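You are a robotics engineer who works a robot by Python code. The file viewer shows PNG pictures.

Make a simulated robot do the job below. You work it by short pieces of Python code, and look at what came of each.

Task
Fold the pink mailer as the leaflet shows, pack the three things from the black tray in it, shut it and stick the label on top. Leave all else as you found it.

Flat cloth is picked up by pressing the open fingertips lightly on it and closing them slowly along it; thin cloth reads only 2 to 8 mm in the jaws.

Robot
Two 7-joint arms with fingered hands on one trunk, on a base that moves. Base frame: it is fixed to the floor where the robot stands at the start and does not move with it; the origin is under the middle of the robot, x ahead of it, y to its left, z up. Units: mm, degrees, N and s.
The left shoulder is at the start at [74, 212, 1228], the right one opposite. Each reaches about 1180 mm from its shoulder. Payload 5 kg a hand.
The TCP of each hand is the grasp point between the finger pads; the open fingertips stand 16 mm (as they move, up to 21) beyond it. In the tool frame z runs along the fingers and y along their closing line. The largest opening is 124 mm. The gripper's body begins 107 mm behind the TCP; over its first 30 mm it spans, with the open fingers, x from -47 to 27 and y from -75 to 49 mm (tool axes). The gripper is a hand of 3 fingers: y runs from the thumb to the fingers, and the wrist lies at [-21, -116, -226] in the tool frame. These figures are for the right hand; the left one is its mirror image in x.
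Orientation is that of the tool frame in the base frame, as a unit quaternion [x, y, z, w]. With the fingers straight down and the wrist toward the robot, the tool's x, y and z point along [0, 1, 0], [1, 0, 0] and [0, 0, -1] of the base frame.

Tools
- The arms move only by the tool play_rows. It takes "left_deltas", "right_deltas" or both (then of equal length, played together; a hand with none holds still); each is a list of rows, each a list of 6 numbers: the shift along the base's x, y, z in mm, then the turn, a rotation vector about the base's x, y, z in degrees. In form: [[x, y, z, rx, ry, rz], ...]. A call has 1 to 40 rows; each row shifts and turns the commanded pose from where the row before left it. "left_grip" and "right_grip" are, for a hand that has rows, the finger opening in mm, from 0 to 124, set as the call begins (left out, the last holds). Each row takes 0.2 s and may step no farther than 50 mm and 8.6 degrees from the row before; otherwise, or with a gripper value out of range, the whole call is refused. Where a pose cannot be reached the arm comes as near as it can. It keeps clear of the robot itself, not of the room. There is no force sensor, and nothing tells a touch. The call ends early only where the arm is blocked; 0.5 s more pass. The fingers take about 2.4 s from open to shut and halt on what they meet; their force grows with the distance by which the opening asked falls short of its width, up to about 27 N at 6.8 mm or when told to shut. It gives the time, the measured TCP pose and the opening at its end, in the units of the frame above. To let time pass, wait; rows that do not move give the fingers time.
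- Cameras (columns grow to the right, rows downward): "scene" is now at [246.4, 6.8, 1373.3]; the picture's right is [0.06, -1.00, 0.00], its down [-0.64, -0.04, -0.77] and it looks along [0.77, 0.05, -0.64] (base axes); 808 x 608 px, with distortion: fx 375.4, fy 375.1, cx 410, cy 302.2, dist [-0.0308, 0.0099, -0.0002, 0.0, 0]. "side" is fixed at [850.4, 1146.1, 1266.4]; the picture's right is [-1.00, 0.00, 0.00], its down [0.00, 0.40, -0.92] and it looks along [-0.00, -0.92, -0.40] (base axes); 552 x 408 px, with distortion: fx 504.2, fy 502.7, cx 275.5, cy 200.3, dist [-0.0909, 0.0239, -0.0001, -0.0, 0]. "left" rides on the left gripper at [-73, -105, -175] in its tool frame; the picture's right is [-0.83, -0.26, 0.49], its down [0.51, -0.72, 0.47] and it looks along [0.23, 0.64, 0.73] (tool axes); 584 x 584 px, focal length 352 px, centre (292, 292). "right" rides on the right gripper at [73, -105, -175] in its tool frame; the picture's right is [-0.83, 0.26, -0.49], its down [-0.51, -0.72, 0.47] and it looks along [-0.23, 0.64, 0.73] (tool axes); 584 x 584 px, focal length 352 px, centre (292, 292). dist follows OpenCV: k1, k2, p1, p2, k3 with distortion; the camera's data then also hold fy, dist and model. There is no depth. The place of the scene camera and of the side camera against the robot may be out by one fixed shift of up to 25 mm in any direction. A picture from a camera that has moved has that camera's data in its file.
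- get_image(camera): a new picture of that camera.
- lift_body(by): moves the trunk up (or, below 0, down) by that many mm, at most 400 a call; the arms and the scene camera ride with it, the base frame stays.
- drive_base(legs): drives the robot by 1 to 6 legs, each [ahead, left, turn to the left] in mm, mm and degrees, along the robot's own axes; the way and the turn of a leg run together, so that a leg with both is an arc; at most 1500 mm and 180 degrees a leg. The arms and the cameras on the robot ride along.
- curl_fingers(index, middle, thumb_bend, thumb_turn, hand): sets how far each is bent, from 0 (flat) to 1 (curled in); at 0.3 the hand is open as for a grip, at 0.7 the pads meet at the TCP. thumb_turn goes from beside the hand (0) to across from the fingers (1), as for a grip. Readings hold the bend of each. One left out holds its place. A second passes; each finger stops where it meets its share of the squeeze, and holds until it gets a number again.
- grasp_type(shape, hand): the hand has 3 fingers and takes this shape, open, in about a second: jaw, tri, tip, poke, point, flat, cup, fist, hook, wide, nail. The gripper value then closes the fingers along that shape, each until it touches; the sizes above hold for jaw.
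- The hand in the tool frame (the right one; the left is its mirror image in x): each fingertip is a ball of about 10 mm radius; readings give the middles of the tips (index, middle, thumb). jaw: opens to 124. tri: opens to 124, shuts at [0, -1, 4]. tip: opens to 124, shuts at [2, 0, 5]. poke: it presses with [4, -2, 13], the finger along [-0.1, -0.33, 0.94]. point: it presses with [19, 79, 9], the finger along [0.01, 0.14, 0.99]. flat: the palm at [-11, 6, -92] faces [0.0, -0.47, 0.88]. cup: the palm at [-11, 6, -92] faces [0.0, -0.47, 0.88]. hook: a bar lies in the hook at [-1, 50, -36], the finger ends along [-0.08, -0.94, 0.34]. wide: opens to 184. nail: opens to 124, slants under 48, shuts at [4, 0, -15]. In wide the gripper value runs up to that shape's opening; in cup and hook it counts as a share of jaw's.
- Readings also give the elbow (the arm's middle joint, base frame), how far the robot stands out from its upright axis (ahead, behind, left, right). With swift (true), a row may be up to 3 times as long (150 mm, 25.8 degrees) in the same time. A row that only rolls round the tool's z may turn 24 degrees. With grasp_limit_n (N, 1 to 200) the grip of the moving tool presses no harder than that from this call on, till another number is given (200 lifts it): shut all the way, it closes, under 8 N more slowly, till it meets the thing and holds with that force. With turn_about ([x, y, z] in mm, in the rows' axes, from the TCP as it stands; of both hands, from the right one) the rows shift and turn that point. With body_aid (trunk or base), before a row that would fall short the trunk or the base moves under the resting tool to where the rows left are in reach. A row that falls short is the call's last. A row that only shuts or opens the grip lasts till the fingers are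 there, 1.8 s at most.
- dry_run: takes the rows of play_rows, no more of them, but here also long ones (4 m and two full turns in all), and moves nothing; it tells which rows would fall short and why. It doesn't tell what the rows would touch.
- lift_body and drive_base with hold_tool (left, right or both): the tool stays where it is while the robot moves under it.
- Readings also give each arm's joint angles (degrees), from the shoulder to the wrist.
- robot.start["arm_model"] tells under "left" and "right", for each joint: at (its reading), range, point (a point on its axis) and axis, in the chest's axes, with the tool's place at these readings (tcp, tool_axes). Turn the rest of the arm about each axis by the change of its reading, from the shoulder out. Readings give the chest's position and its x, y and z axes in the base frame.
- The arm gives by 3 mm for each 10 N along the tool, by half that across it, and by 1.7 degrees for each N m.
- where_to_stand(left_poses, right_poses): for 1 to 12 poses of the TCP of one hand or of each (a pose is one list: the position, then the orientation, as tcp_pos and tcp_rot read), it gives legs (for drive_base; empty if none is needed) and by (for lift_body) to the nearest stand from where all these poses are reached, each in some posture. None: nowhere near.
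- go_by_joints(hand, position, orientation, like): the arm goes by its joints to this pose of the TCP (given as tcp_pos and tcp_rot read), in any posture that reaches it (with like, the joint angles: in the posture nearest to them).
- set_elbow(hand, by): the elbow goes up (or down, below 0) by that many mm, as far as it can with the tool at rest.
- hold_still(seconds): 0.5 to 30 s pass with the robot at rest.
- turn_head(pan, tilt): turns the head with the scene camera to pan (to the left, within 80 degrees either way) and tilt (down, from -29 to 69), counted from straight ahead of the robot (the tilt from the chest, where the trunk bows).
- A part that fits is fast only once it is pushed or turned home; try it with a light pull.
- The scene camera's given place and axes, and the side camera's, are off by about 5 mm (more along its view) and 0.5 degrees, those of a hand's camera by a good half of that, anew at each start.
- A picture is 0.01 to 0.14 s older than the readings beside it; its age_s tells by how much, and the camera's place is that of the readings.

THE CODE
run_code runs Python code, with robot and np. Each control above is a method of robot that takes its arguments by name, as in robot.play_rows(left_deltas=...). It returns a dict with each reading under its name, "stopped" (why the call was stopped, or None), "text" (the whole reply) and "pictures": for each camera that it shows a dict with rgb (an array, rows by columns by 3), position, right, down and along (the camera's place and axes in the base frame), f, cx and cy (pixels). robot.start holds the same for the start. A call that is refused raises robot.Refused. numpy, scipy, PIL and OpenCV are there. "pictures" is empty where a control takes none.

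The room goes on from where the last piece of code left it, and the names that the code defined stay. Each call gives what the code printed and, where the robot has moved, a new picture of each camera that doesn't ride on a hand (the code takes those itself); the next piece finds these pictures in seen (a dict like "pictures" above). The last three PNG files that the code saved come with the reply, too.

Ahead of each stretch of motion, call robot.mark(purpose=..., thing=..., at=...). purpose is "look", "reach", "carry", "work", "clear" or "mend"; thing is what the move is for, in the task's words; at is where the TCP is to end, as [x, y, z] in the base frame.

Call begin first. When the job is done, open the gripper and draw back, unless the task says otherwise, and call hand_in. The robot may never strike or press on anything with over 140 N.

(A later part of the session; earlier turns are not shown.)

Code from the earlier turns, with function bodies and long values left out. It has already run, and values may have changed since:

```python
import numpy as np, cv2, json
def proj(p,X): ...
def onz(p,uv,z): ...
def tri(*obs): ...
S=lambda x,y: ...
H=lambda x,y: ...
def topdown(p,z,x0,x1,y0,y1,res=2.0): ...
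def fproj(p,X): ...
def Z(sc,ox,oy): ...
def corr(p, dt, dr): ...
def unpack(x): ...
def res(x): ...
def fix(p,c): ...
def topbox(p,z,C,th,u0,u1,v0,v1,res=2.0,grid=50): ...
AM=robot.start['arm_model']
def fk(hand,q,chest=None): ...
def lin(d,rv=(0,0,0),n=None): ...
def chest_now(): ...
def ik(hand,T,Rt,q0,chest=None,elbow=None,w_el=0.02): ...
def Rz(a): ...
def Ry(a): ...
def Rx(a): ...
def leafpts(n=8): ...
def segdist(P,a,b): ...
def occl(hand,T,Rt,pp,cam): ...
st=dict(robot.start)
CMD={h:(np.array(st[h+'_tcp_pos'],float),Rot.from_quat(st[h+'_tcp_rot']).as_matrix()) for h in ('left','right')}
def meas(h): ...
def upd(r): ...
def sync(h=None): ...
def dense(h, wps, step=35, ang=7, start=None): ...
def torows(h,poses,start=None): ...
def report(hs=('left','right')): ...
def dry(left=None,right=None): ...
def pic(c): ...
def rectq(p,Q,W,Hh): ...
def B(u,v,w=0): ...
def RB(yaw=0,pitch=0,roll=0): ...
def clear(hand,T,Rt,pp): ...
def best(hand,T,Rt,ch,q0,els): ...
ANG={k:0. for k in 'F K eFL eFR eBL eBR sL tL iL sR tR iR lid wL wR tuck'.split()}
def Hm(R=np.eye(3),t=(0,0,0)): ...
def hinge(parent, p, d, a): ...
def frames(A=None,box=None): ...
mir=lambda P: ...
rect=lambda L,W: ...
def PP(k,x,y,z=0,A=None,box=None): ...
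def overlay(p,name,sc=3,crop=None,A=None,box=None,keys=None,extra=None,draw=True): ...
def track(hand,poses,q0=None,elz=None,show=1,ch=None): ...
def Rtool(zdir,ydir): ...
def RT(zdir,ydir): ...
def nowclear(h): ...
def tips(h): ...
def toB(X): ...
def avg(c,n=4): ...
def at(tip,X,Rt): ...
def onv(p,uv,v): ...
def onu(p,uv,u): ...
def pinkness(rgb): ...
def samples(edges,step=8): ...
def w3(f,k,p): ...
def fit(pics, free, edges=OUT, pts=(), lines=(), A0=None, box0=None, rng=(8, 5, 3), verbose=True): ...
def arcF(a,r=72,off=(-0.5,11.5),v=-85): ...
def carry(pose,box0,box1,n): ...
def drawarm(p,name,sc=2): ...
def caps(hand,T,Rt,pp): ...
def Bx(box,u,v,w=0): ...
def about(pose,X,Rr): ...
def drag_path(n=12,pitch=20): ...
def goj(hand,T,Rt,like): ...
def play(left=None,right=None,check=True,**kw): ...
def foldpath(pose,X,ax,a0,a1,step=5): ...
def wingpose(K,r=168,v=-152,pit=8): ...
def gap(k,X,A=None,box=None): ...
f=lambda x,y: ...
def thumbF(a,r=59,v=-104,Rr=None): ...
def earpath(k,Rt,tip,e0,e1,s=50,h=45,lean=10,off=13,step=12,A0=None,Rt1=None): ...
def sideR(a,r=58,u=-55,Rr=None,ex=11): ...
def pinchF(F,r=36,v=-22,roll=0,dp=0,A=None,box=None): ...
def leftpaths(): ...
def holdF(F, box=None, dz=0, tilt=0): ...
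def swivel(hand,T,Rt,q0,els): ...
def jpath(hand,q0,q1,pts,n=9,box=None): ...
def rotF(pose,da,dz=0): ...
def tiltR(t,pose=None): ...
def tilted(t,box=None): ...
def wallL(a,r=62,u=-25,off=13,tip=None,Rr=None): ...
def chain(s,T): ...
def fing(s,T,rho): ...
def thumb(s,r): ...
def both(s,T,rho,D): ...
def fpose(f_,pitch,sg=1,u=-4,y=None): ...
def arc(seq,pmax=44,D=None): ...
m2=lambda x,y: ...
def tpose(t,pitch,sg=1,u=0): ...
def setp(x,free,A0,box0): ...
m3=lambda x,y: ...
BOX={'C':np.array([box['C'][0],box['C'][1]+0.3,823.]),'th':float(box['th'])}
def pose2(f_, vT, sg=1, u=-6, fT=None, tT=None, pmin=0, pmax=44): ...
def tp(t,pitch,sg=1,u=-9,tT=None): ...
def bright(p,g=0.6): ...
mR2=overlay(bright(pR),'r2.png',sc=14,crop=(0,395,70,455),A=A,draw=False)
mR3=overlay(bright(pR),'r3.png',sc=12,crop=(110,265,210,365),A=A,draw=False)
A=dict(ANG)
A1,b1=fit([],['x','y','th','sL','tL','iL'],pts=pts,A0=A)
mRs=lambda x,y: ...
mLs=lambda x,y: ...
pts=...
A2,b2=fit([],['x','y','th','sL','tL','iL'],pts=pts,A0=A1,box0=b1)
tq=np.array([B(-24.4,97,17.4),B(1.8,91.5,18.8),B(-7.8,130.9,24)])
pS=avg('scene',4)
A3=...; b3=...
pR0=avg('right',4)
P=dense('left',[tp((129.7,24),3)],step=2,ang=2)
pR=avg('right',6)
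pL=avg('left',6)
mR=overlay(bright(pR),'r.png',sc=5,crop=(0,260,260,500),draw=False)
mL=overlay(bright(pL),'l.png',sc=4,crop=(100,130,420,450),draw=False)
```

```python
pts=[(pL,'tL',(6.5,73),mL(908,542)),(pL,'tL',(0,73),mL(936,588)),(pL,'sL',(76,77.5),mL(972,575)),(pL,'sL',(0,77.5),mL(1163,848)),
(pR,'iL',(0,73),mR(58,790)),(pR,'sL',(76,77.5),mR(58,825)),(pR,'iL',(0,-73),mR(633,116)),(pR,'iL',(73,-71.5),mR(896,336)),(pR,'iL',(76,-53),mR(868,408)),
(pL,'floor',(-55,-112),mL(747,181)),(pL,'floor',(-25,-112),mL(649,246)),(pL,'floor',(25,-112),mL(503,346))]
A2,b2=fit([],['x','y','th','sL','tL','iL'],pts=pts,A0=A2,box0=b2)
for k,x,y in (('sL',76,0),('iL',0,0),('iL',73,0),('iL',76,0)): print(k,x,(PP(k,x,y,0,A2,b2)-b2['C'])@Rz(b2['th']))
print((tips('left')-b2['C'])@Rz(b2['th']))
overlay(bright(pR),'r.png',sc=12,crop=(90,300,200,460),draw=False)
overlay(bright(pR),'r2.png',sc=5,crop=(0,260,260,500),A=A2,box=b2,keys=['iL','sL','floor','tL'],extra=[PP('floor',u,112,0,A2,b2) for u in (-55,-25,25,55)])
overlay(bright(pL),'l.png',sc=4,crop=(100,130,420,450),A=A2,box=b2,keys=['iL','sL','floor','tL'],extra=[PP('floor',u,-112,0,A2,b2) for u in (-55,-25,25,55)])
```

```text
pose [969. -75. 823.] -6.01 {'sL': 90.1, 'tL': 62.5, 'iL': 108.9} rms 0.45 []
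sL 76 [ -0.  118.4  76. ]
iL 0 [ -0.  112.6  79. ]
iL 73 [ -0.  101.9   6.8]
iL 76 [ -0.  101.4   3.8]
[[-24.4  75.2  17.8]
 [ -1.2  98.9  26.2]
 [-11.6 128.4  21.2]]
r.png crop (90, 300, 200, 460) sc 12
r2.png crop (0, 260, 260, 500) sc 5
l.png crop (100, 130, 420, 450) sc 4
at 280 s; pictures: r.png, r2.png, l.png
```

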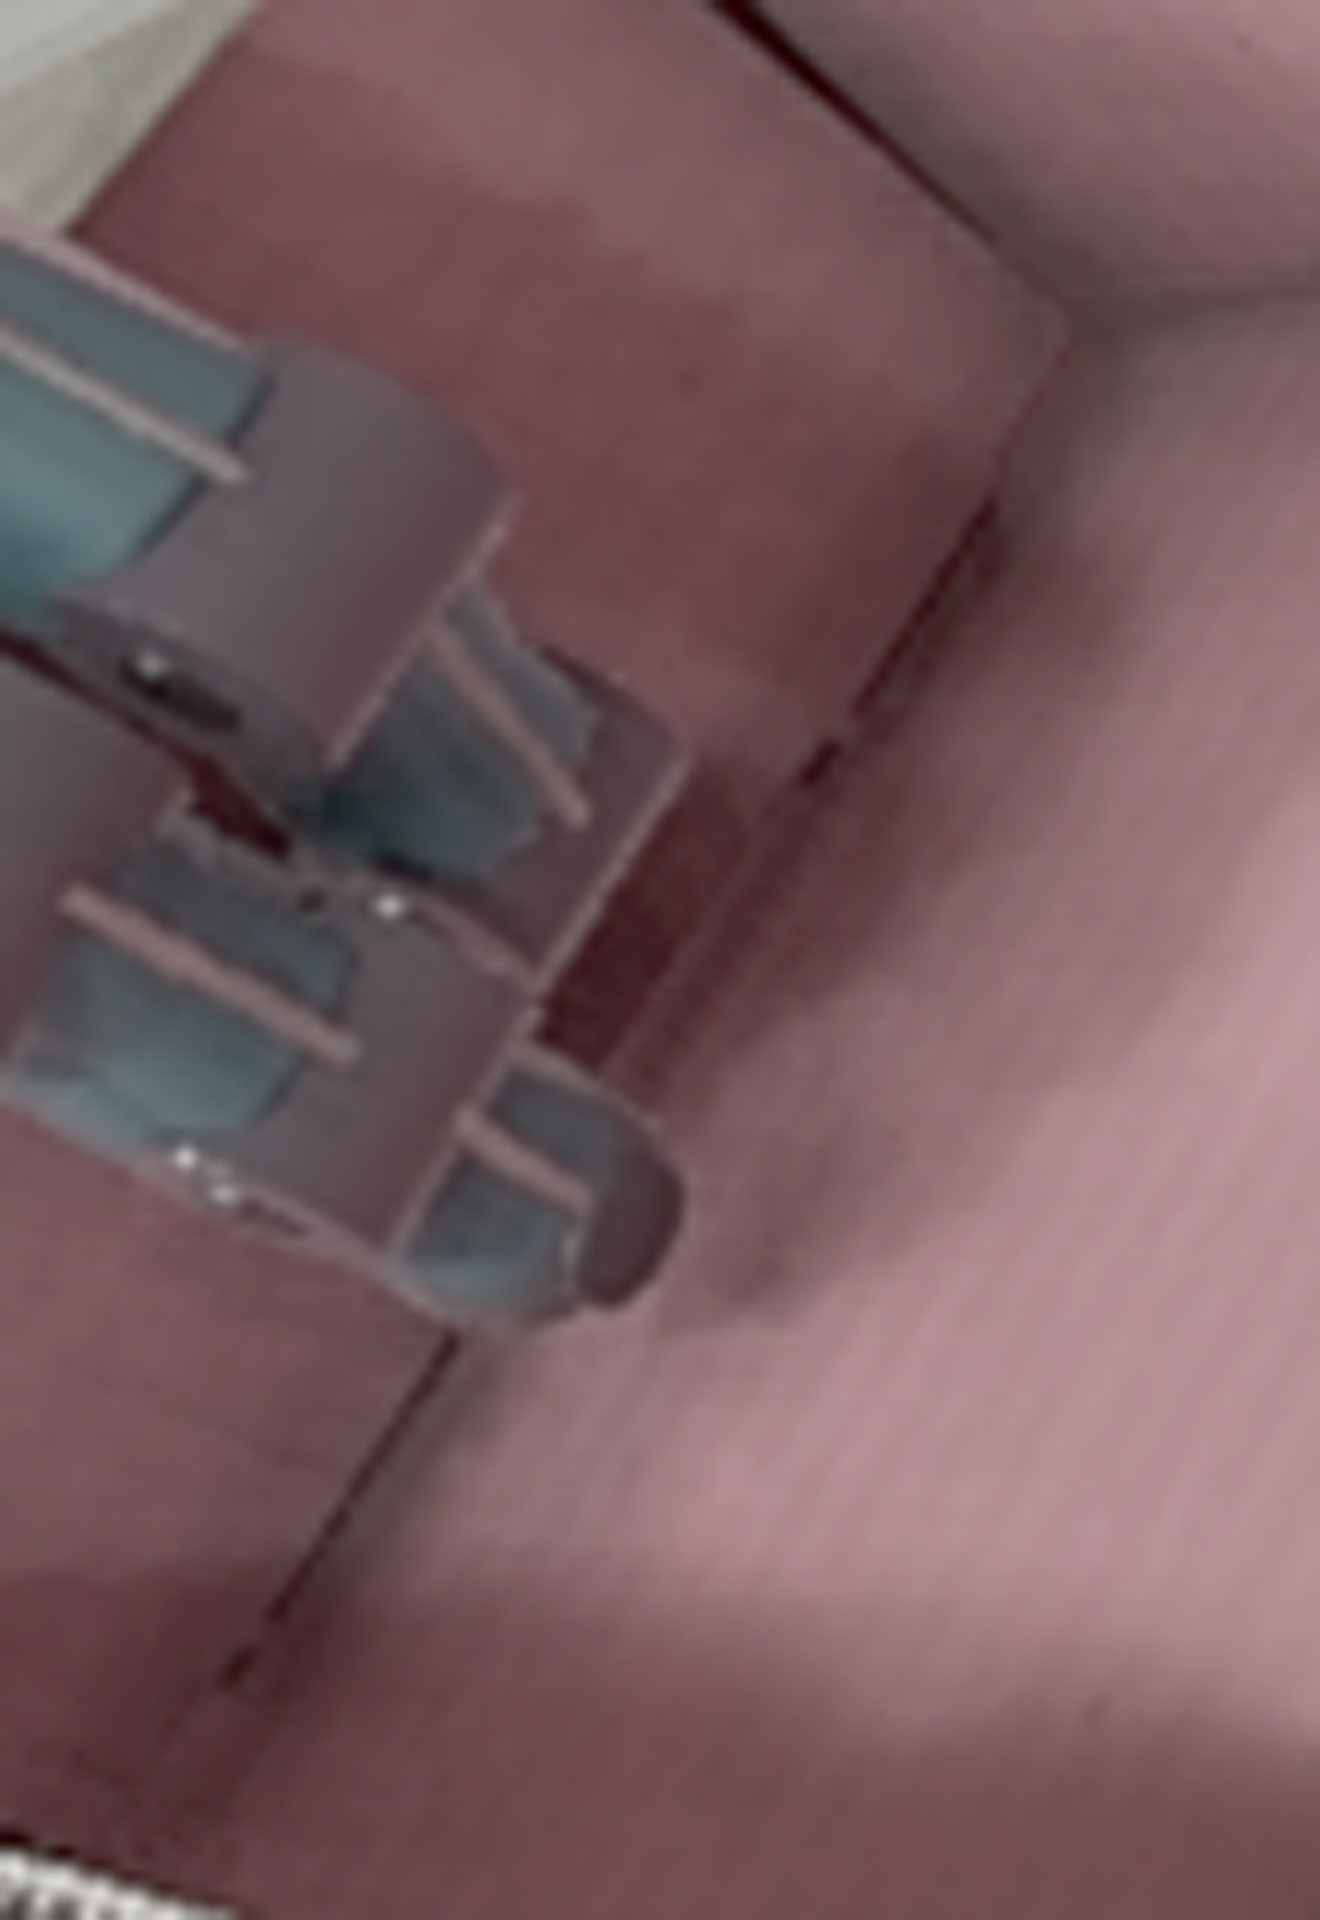

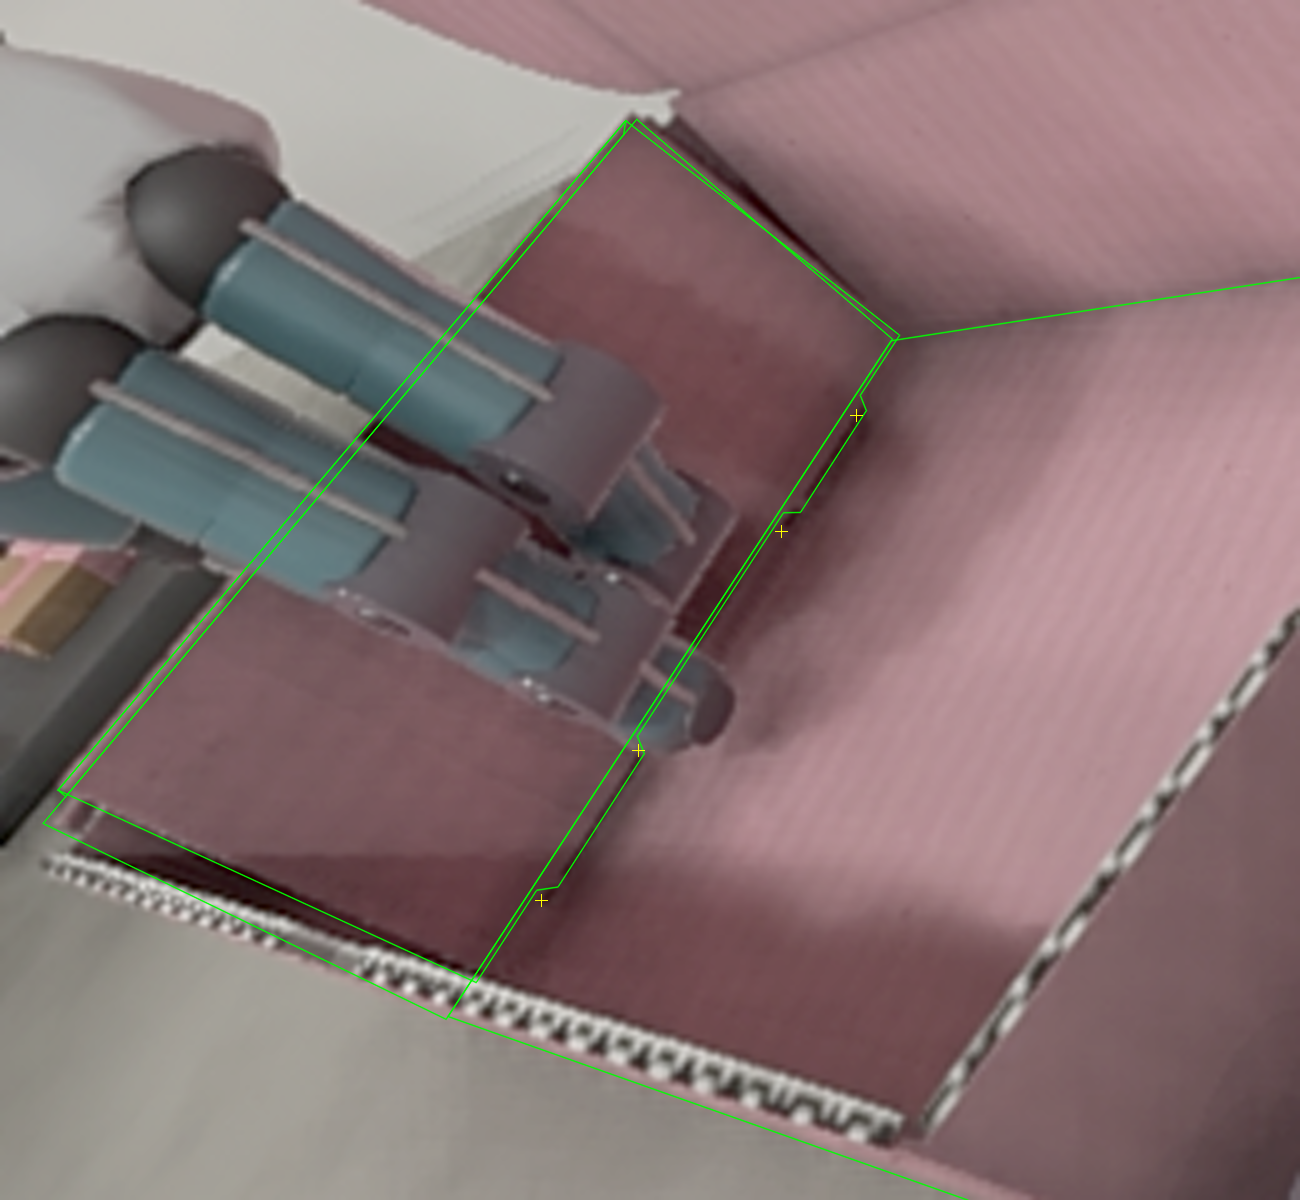

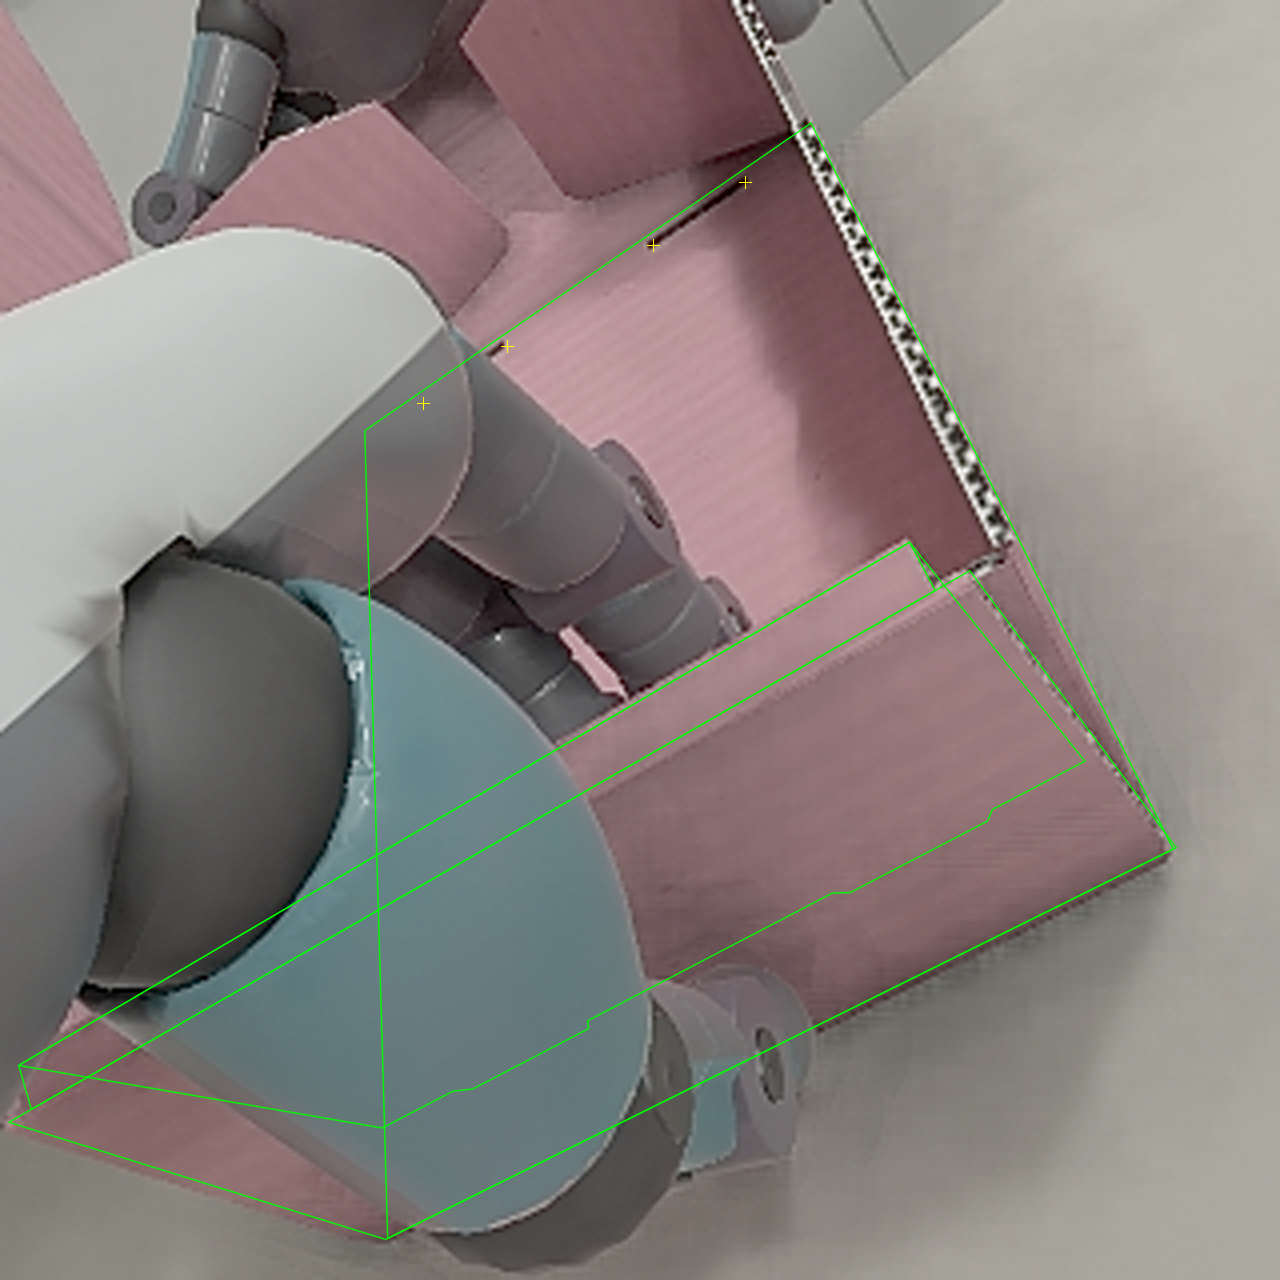

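```python
r=upd(robot.curl_fingers(index=.8,hand='left')); print(st['left_bend'],st['left_grip_width'],st['left_fingertips']); print((tips('left')-b2['C'])@Rz(b2['th'])); report()
pR=avg('right',6); pL=avg('left',6)
overlay(bright(pR),'r.png',sc=10,crop=(90,300,200,460),draw=False)
mR=overlay(bright(pR),'r2.png',sc=5,crop=(0,260,260,500),draw=False)
mL=overlay(bright(pL),'l.png',sc=4,crop=(100,130,420,450),draw=False)
```

```text
[0.71, 0.71, 0.64, 1.0] 15.1 [[-9.4, 10.5, 2.3], [14.3, 12.3, -2.6], [7.0, -14.8, 0.8]]
[[-23.8 102.9  22.4]
 [ -0.1 102.2  27.5]
 [ -8.3 128.8  22.6]]
left tcp [966.2  39.8 847.2] err [-2.7  0.3  0.3] [ 0.  -0.1  0.3] grip 15.1 elbow [754.2, 399.8, 1350.4] q [98.0, 23.8, -132.6, 78.1, -20.2, 31.3, 88.6]
right tcp [ 959.4 -182.   852. ] err [-0.1  0.8  0. ] [-0.2 -0.2  0.3] grip 158.3 elbow [435.4, -523.4, 1052.4] q [24.6, 46.2, -36.3, 85.5, 120.9, -27.0, -6.3]
r.png crop (90, 300, 200, 460) sc 10
r2.png crop (0, 260, 260, 500) sc 5
l.png crop (100, 130, 420, 450) sc 4
at 282 s; pictures: scene, side, r.png, r2.png, l.png
```

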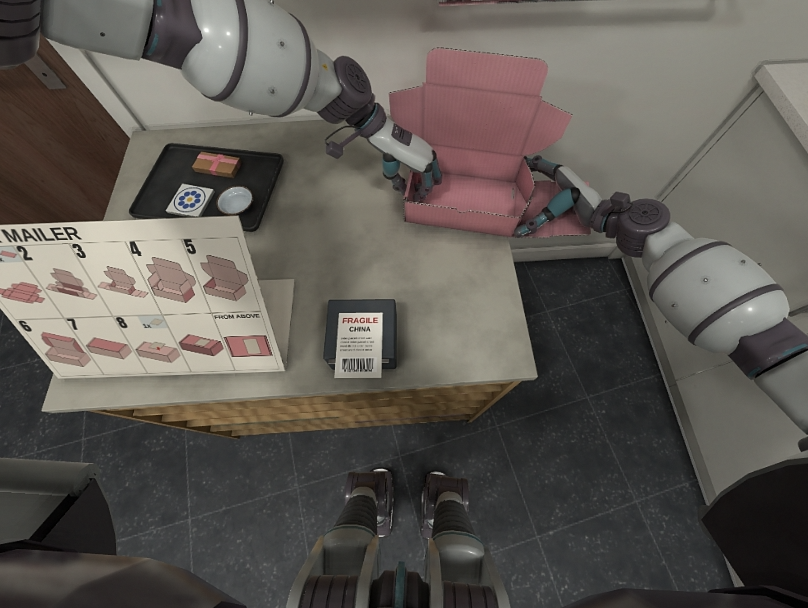

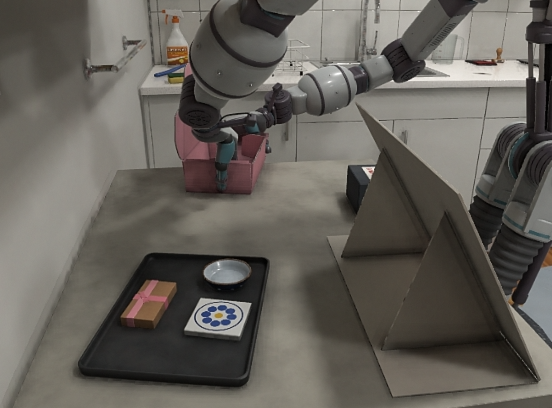

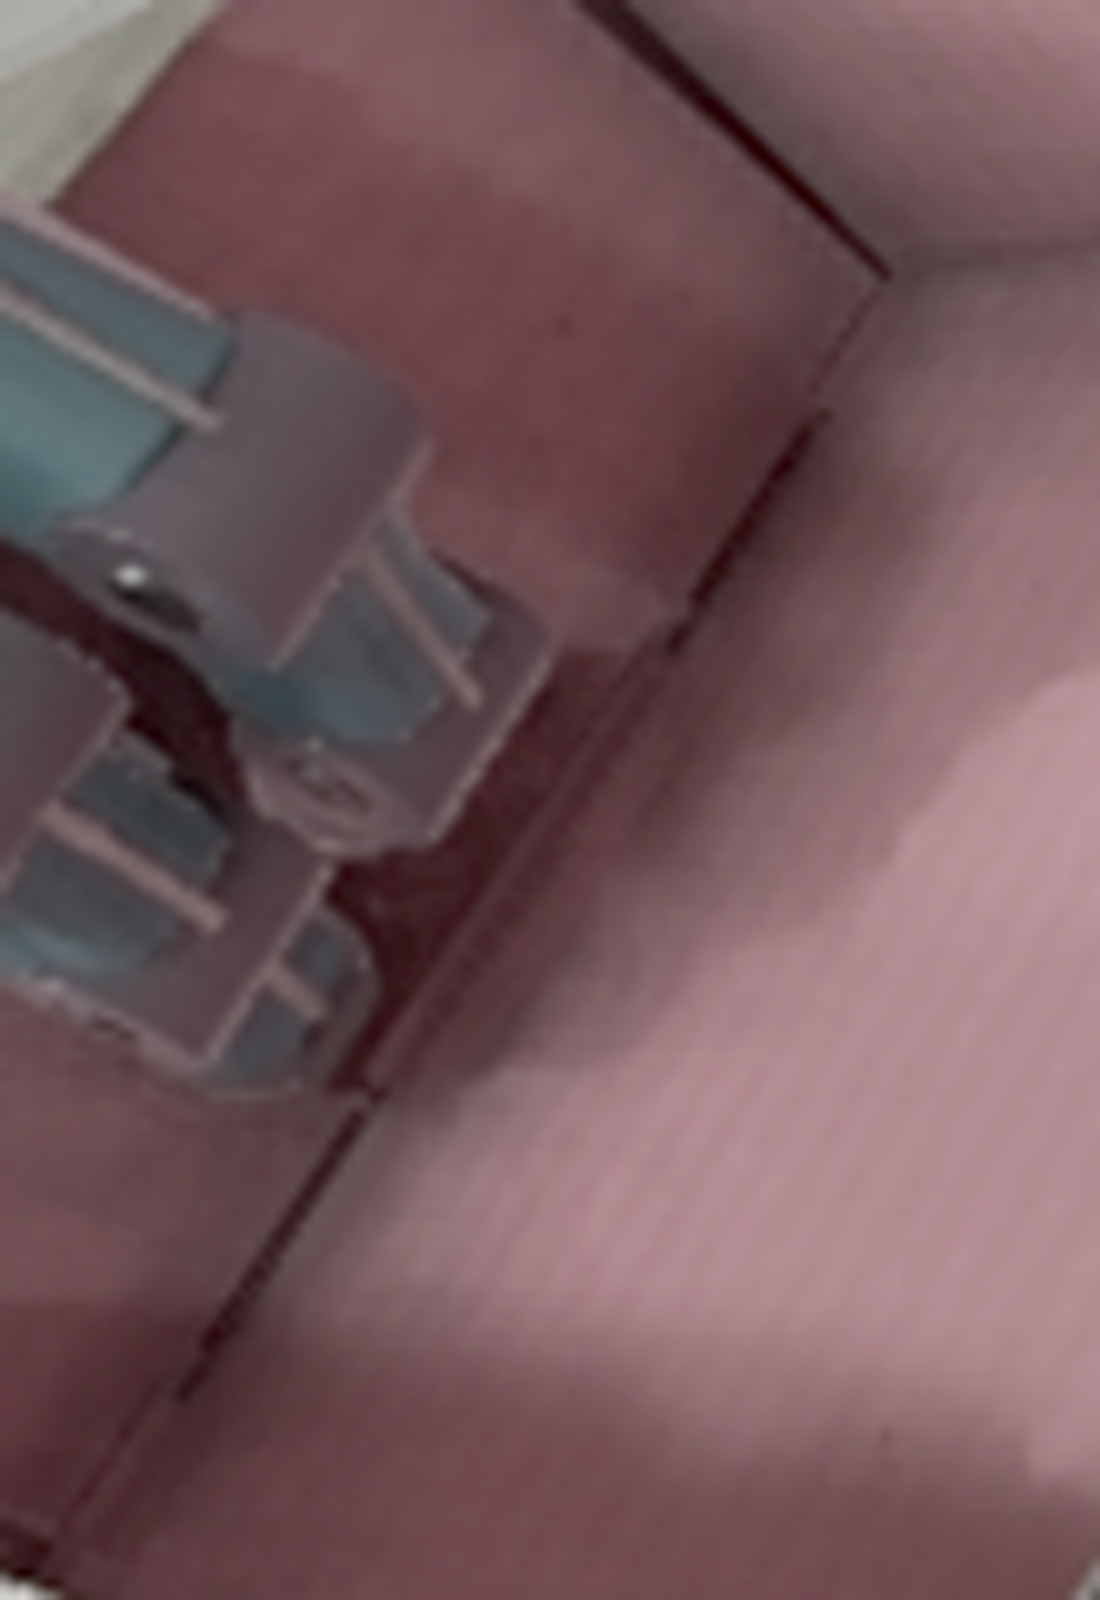

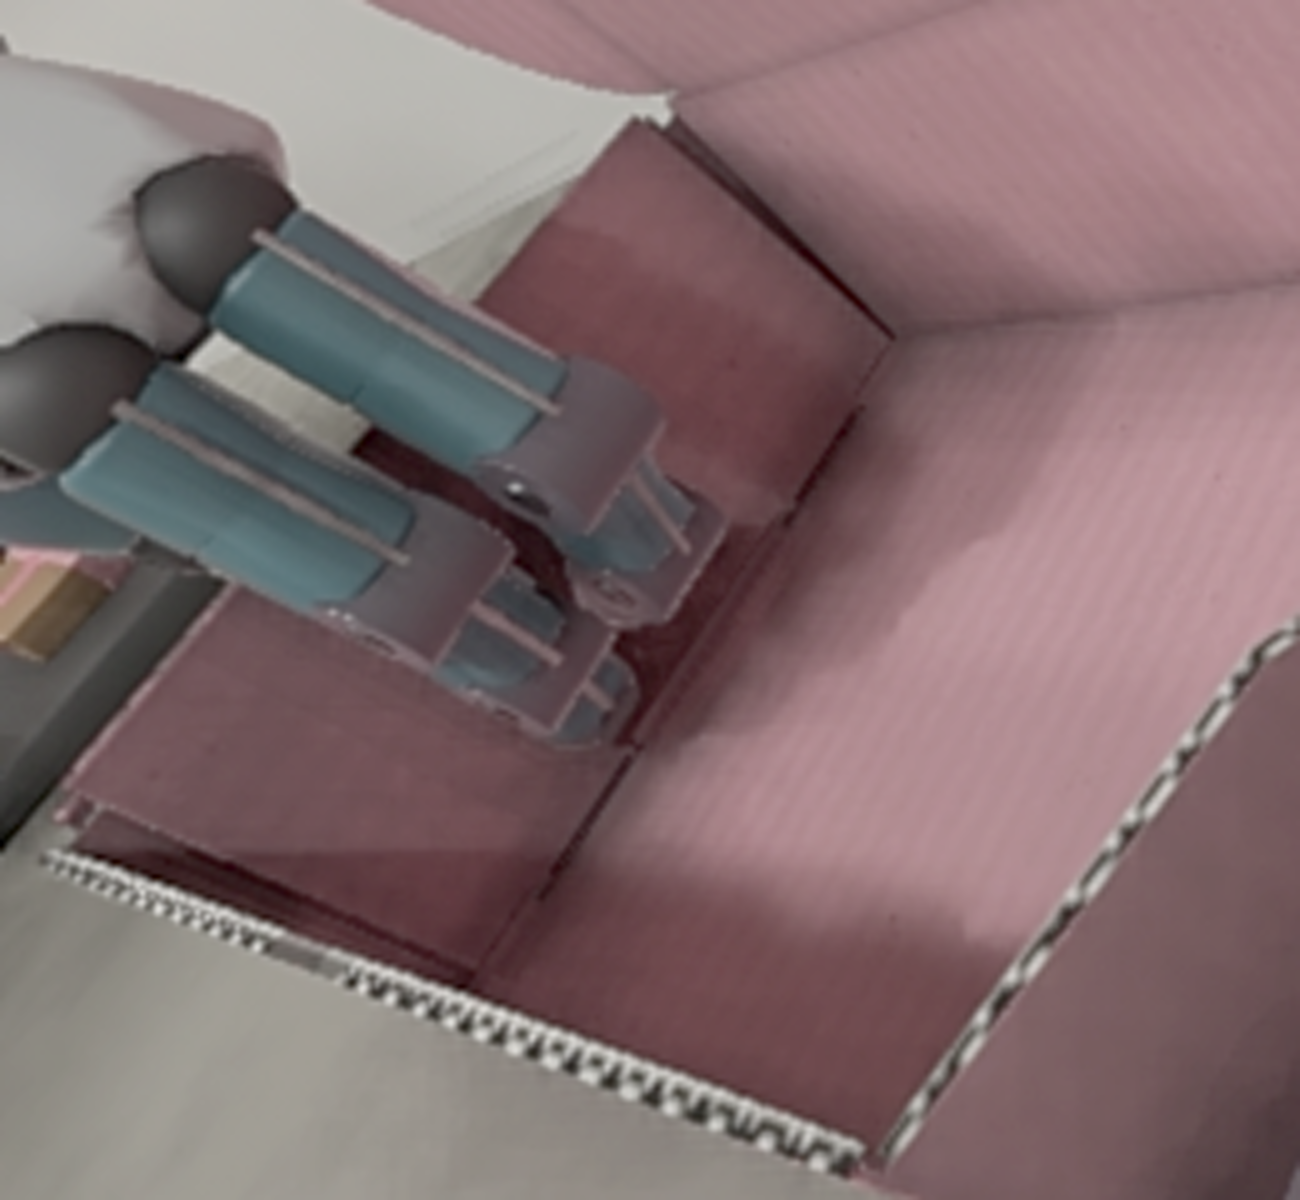

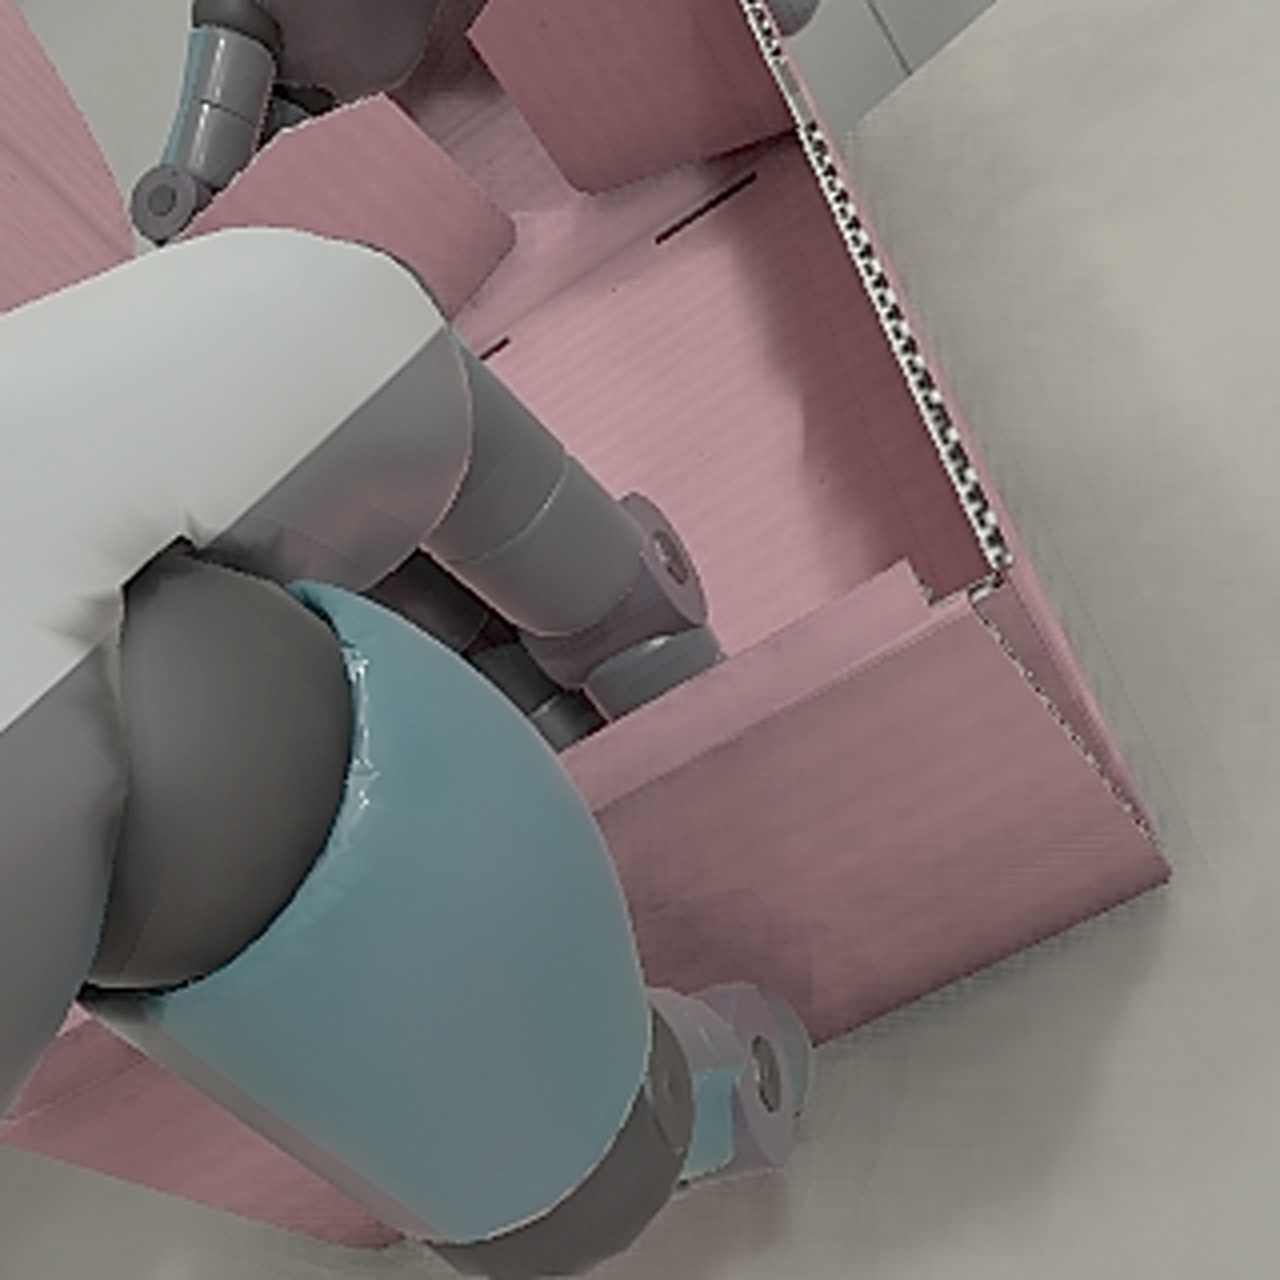

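```python
robot.mark(purpose='clear',thing='left inner wall of the mailer',at=[float(x) for x in CMD['left'][0]])
r=upd(robot.curl_fingers(index=.45,middle=.45,hand='left')); print(st['left_bend'],st['left_grip_width'],st['left_fingertips']); print((tips('left')-b2['C'])@Rz(b2['th'])); report()
pR=avg('right',6); pL=avg('left',6)
mR=overlay(bright(pR),'r2.png',sc=5,crop=(0,260,260,500),draw=False)
mL=overlay(bright(pL),'l.png',sc=4,crop=(100,100,420,450),draw=False)
```

```text
[0.57, 0.52, 0.63, 1.0] 39.3 [[-10.3, 34.3, -0.2], [12.9, 41.0, -1.8], [7.4, -17.8, 2.5]]
[[-24.   79.6  26.2]
 [ -0.6  73.7  28.3]
 [ -8.  132.   20.7]]
left tcp [966.2  40.1 847.1] err [-2.7  0.6  0.2] [-0.2 -0.3  0.3] grip 39.3 elbow [752.7, 399.0, 1350.7] q [97.9, 23.8, -132.4, 78.0, -20.2, 31.6, 88.4]
right tcp [ 959.5 -181.9  852. ] err [0.  0.9 0. ] [-0.1 -0.2  0.2] grip 157.9 elbow [435.4, -523.4, 1052.4] q [24.5, 46.2, -36.3, 85.5, 120.9, -27.0, -6.4]
r2.png crop (0, 260, 260, 500) sc 5
l.png crop (100, 100, 420, 450) sc 4
at 283 s; pictures: scene, side, r2.png, l.png
```

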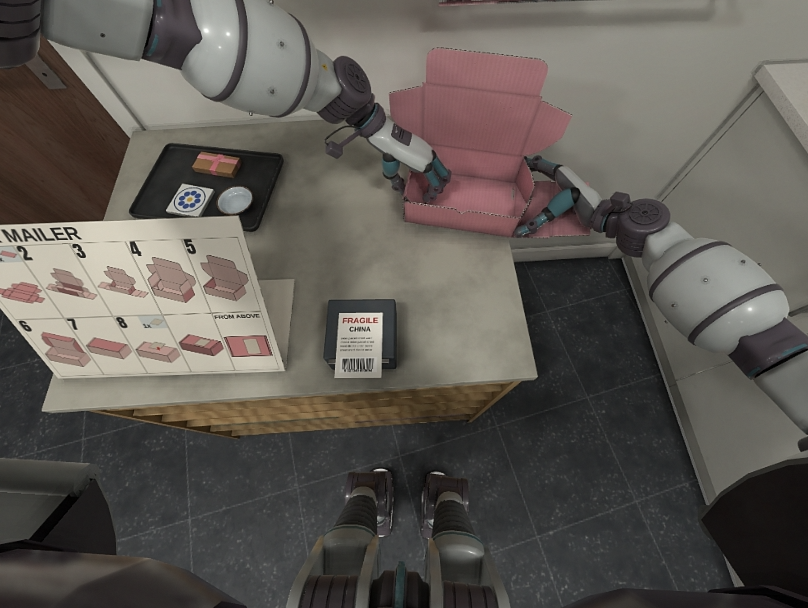

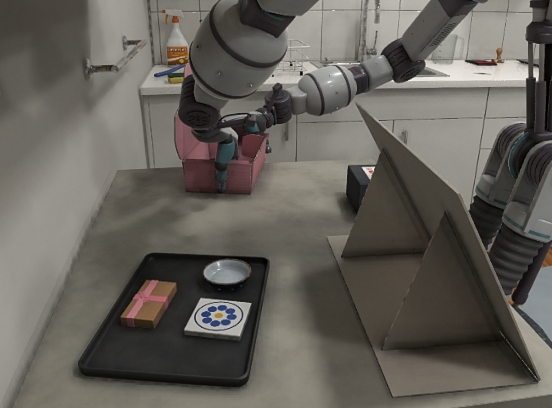

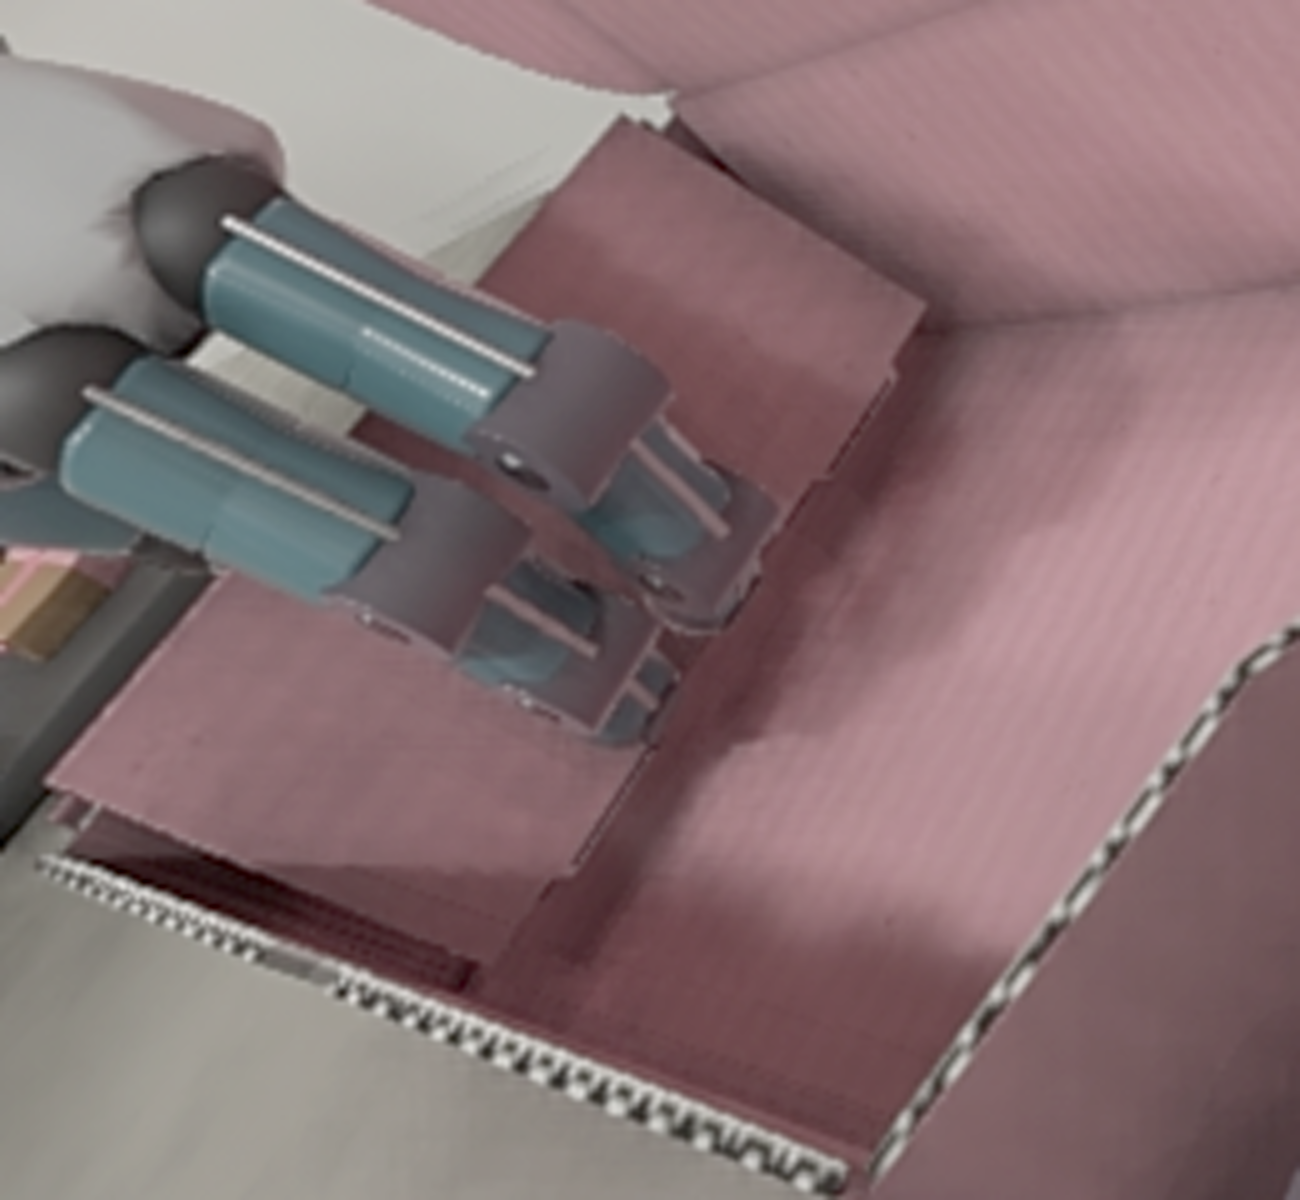

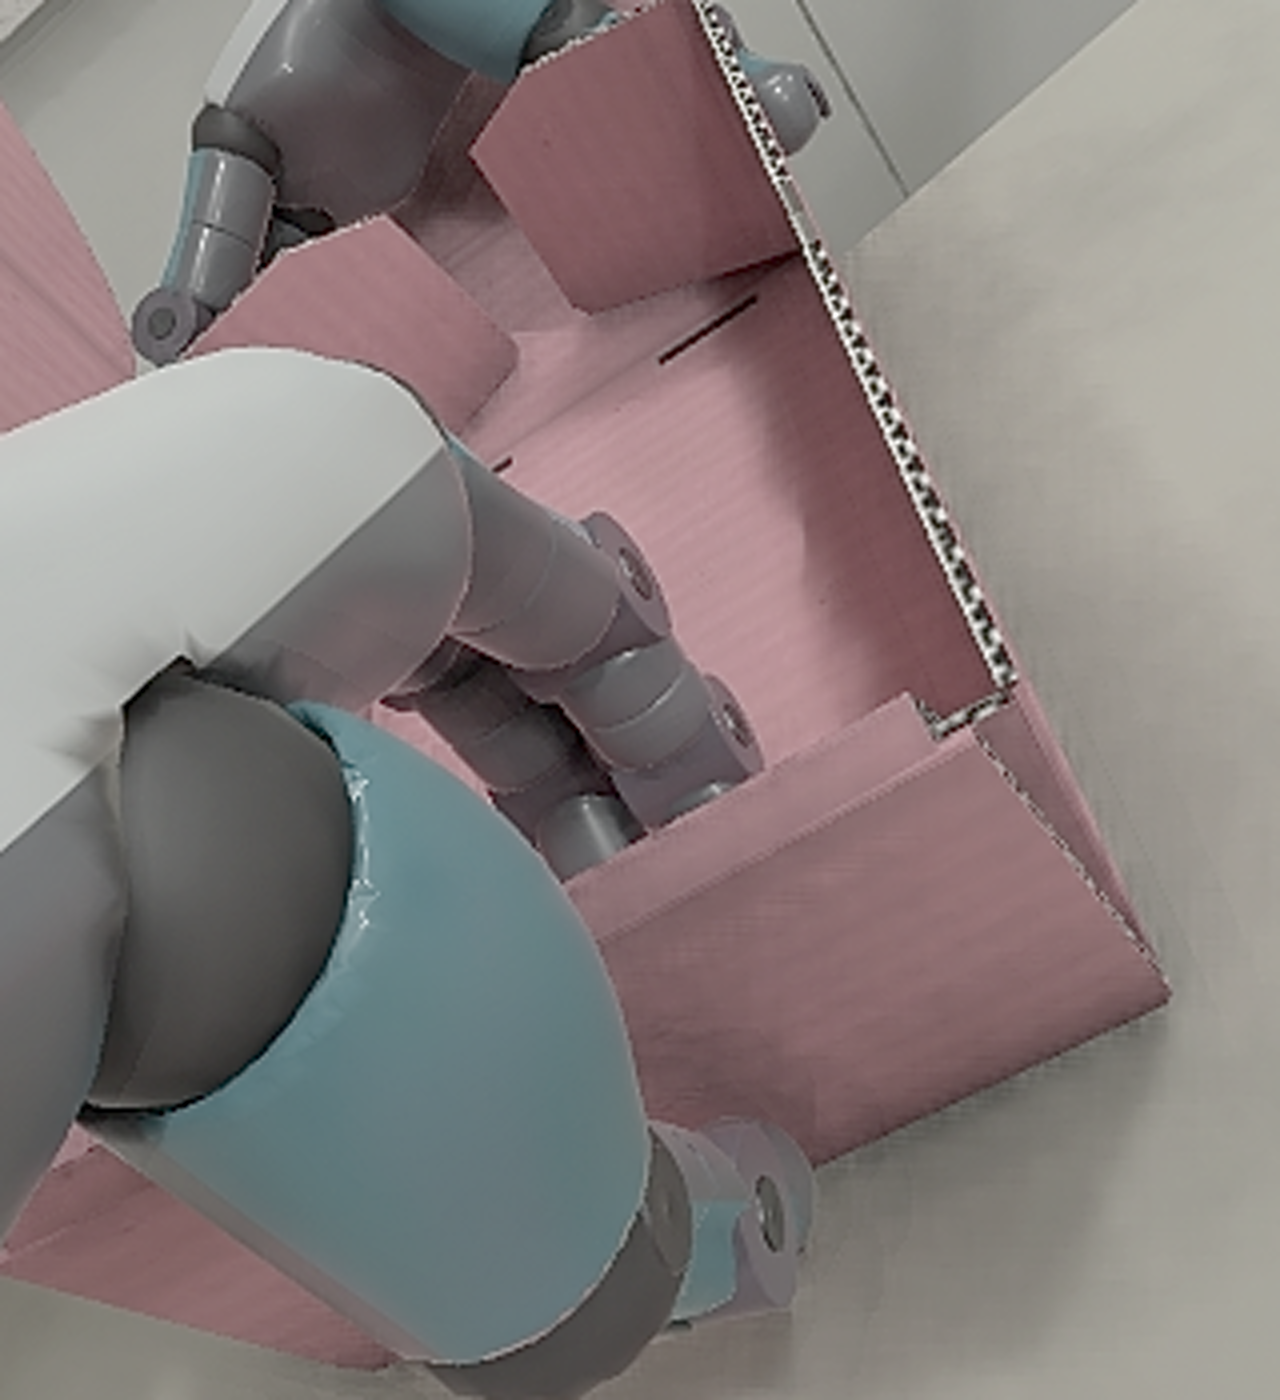

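```python
pts=[(pL,'tL',(6.5,73),mLs(906,563)),(pL,'tL',(0,73),mLs(932,606)),(pL,'sL',(76,77.5),mLs(969,597)),(pL,'sL',(0,77.5),mLs(1164,868)),
(pR,'iL',(0,73),mRs(63,792)),(pR,'sL',(76,77.5),mRs(55,818)),(pR,'iL',(0,-73),mRs(638,120)),(pR,'iL',(73,-71.5),mRs(893,338)),
(pL,'floor',(-55,-112),mLs(754,176)),(pL,'floor',(-25,-112),mLs(657,241)),(pL,'floor',(25,-112),mLs(509,341)),(pR,'floor',(55,112),mRs(863,407)),(pR,'floor',(-55,112),mRs(541,898))]
A4,b4=fit([],['x','y','th','sL','tL','iL'],pts=pts,A0=A2,box0=b2)
for k,x,y in (('sL',76,0),('iL',0,0),('iL',73,0),('iL',76,0)): print(k,x,(PP(k,x,y,0,A4,b4)-b4['C'])@Rz(b4['th']))
pts=[(pL,'tL',(6.5,73),mL(906,692)),(pL,'tL',(0,73),mL(936,740)),(pL,'sL',(76,77.5),mL(972,731)),(pL,'sL',(0,77.5),mL(1164,988)),
(pR,'iL',(0,73),mR(45,780)),(pR,'sL',(76,77.5),mR(48,820)),(pR,'iL',(0,-73),mR(623,115)),(pR,'iL',(73,-71.5),mR(927,303)),(pR,'iL',(76,-53),mR(898,375)),(pR,'iL',(76,53),mR(573,875)),
(pL,'floor',(-55,-112),mL(757,297)),(pL,'floor',(-25,-112),mL(660,362)),(pL,'floor',(25,-112),mL(511,461)),
(pL,'F',(74.5,-116),mL(1006,686)),(pR,'F',(74.5,-116),mR(42,858)),(pR,'F',(74.5,116),mR(852,1172)),(pR,'K',(74.5,116),mR(668,103))]
A5,b5=fit([],['x','y','th','sL','tL','iL','F','K'],pts=pts,A0=A2,box0=b2)
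for k,x,y in (('sL',76,0),('iL',0,0),('iL',73,0),('iL',76,0)): print(k,x,(PP(k,x,y,0,A5,b5)-b5['C'])@Rz(b5['th']))
print((tips('left')-b5['C'])@Rz(b5['th'])); print((tips('right')-b5['C'])@Rz(b5['th']))
```

```text
pose [968.3 -73.4 823. ] -6.97 {'sL': 89.0, 'tL': 81.6, 'iL': 94.2} rms 0.4 []
sL 76 [  0.  119.9  76. ]
iL 0 [  0.  113.5  77.1]
iL 73 [  0.  106.8   4.4]
iL 76 [ -0.  106.5   1.4]
pose [968.  -71.2 823. ] -7.14 {'sL': 89.0, 'tL': 64.3, 'iL': 85.4, 'F': 85.5, 'K': 83.7} rms 0.56 []
sL 76 [  0.  119.9  76. ]
iL 0 [  0.  114.1  78.9]
iL 73 [ 0.  76.1 16.5]
iL 76 [ 0.  74.6 14. ]
[[-24.1  75.4  26.2]
 [ -0.6  70.1  28.3]
 [ -9.2 128.2  20.7]]
[[  92.5 -104.7   40.9]
 [  94.1 -113.5   17.8]
 [ -81.8 -127.3   31.8]]
at 283 s; pictures: none, as the robot has not moved
```

```python
BOX.update(C=b5['C'].copy(),th=b5['th']); 
for k in ('sL','tL','iL','F','K'): ANG[k]=A5[k]
ANG.update(eFR=70,eBR=70)
print(toB(meas('right')[0]),st['right_fingertips'],toB(meas('left')[0]))
Rr=RB(0,0,65)
ft=np.array(st['right_fingertips'])
T1=B(0,toB(meas('right')[0])[1],33); T2=B(0,-88,36)
for T in (T1,T2): print(toB(ft@Rr.T+T))
P=dense('right',[(T1,Rr,3),(T2,Rr,8)],ang=2)
track('right',P,show=3); dry(right=P)
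```

```text
[   5.3 -110.9   29. ] [[9.3, 87.4, -7.3], [-15.4, 88.0, -5.6], [-0.3, -88.3, -8.0]] [-15.7 110.2  24.1]
[[  87.4 -113.6   44.5]
 [  88.  -122.5   21.4]
 [ -88.3 -118.3   36.1]]
[[ 87.4 -90.7  47.5]
 [ 88.  -99.6  24.4]
 [-88.3 -95.4  39.1]]
0 [ 958. -182.  853.] [ 24.  47. -37.  87. 120. -24.  -4.] 0.0 [ 428. -528. 1055.] {}
3 [ 955. -174.  857.] [ 24.  49. -39.  91. 116. -17.   2.] 0.0 [ 424. -537. 1062.] {}
5 [ 957. -158.  859.] [ 25.  49. -42.  92. 114. -15.   5.] 0.0 [ 432. -535. 1064.] {}
every row is in reach
right fingertips at the last pose, as now bent (base frame): [[1044.0, -172.0, 870.0], [1043.0, -181.0, 847.0], [869.0, -154.0, 862.0]]
at 283 s; pictures: scene, side
```

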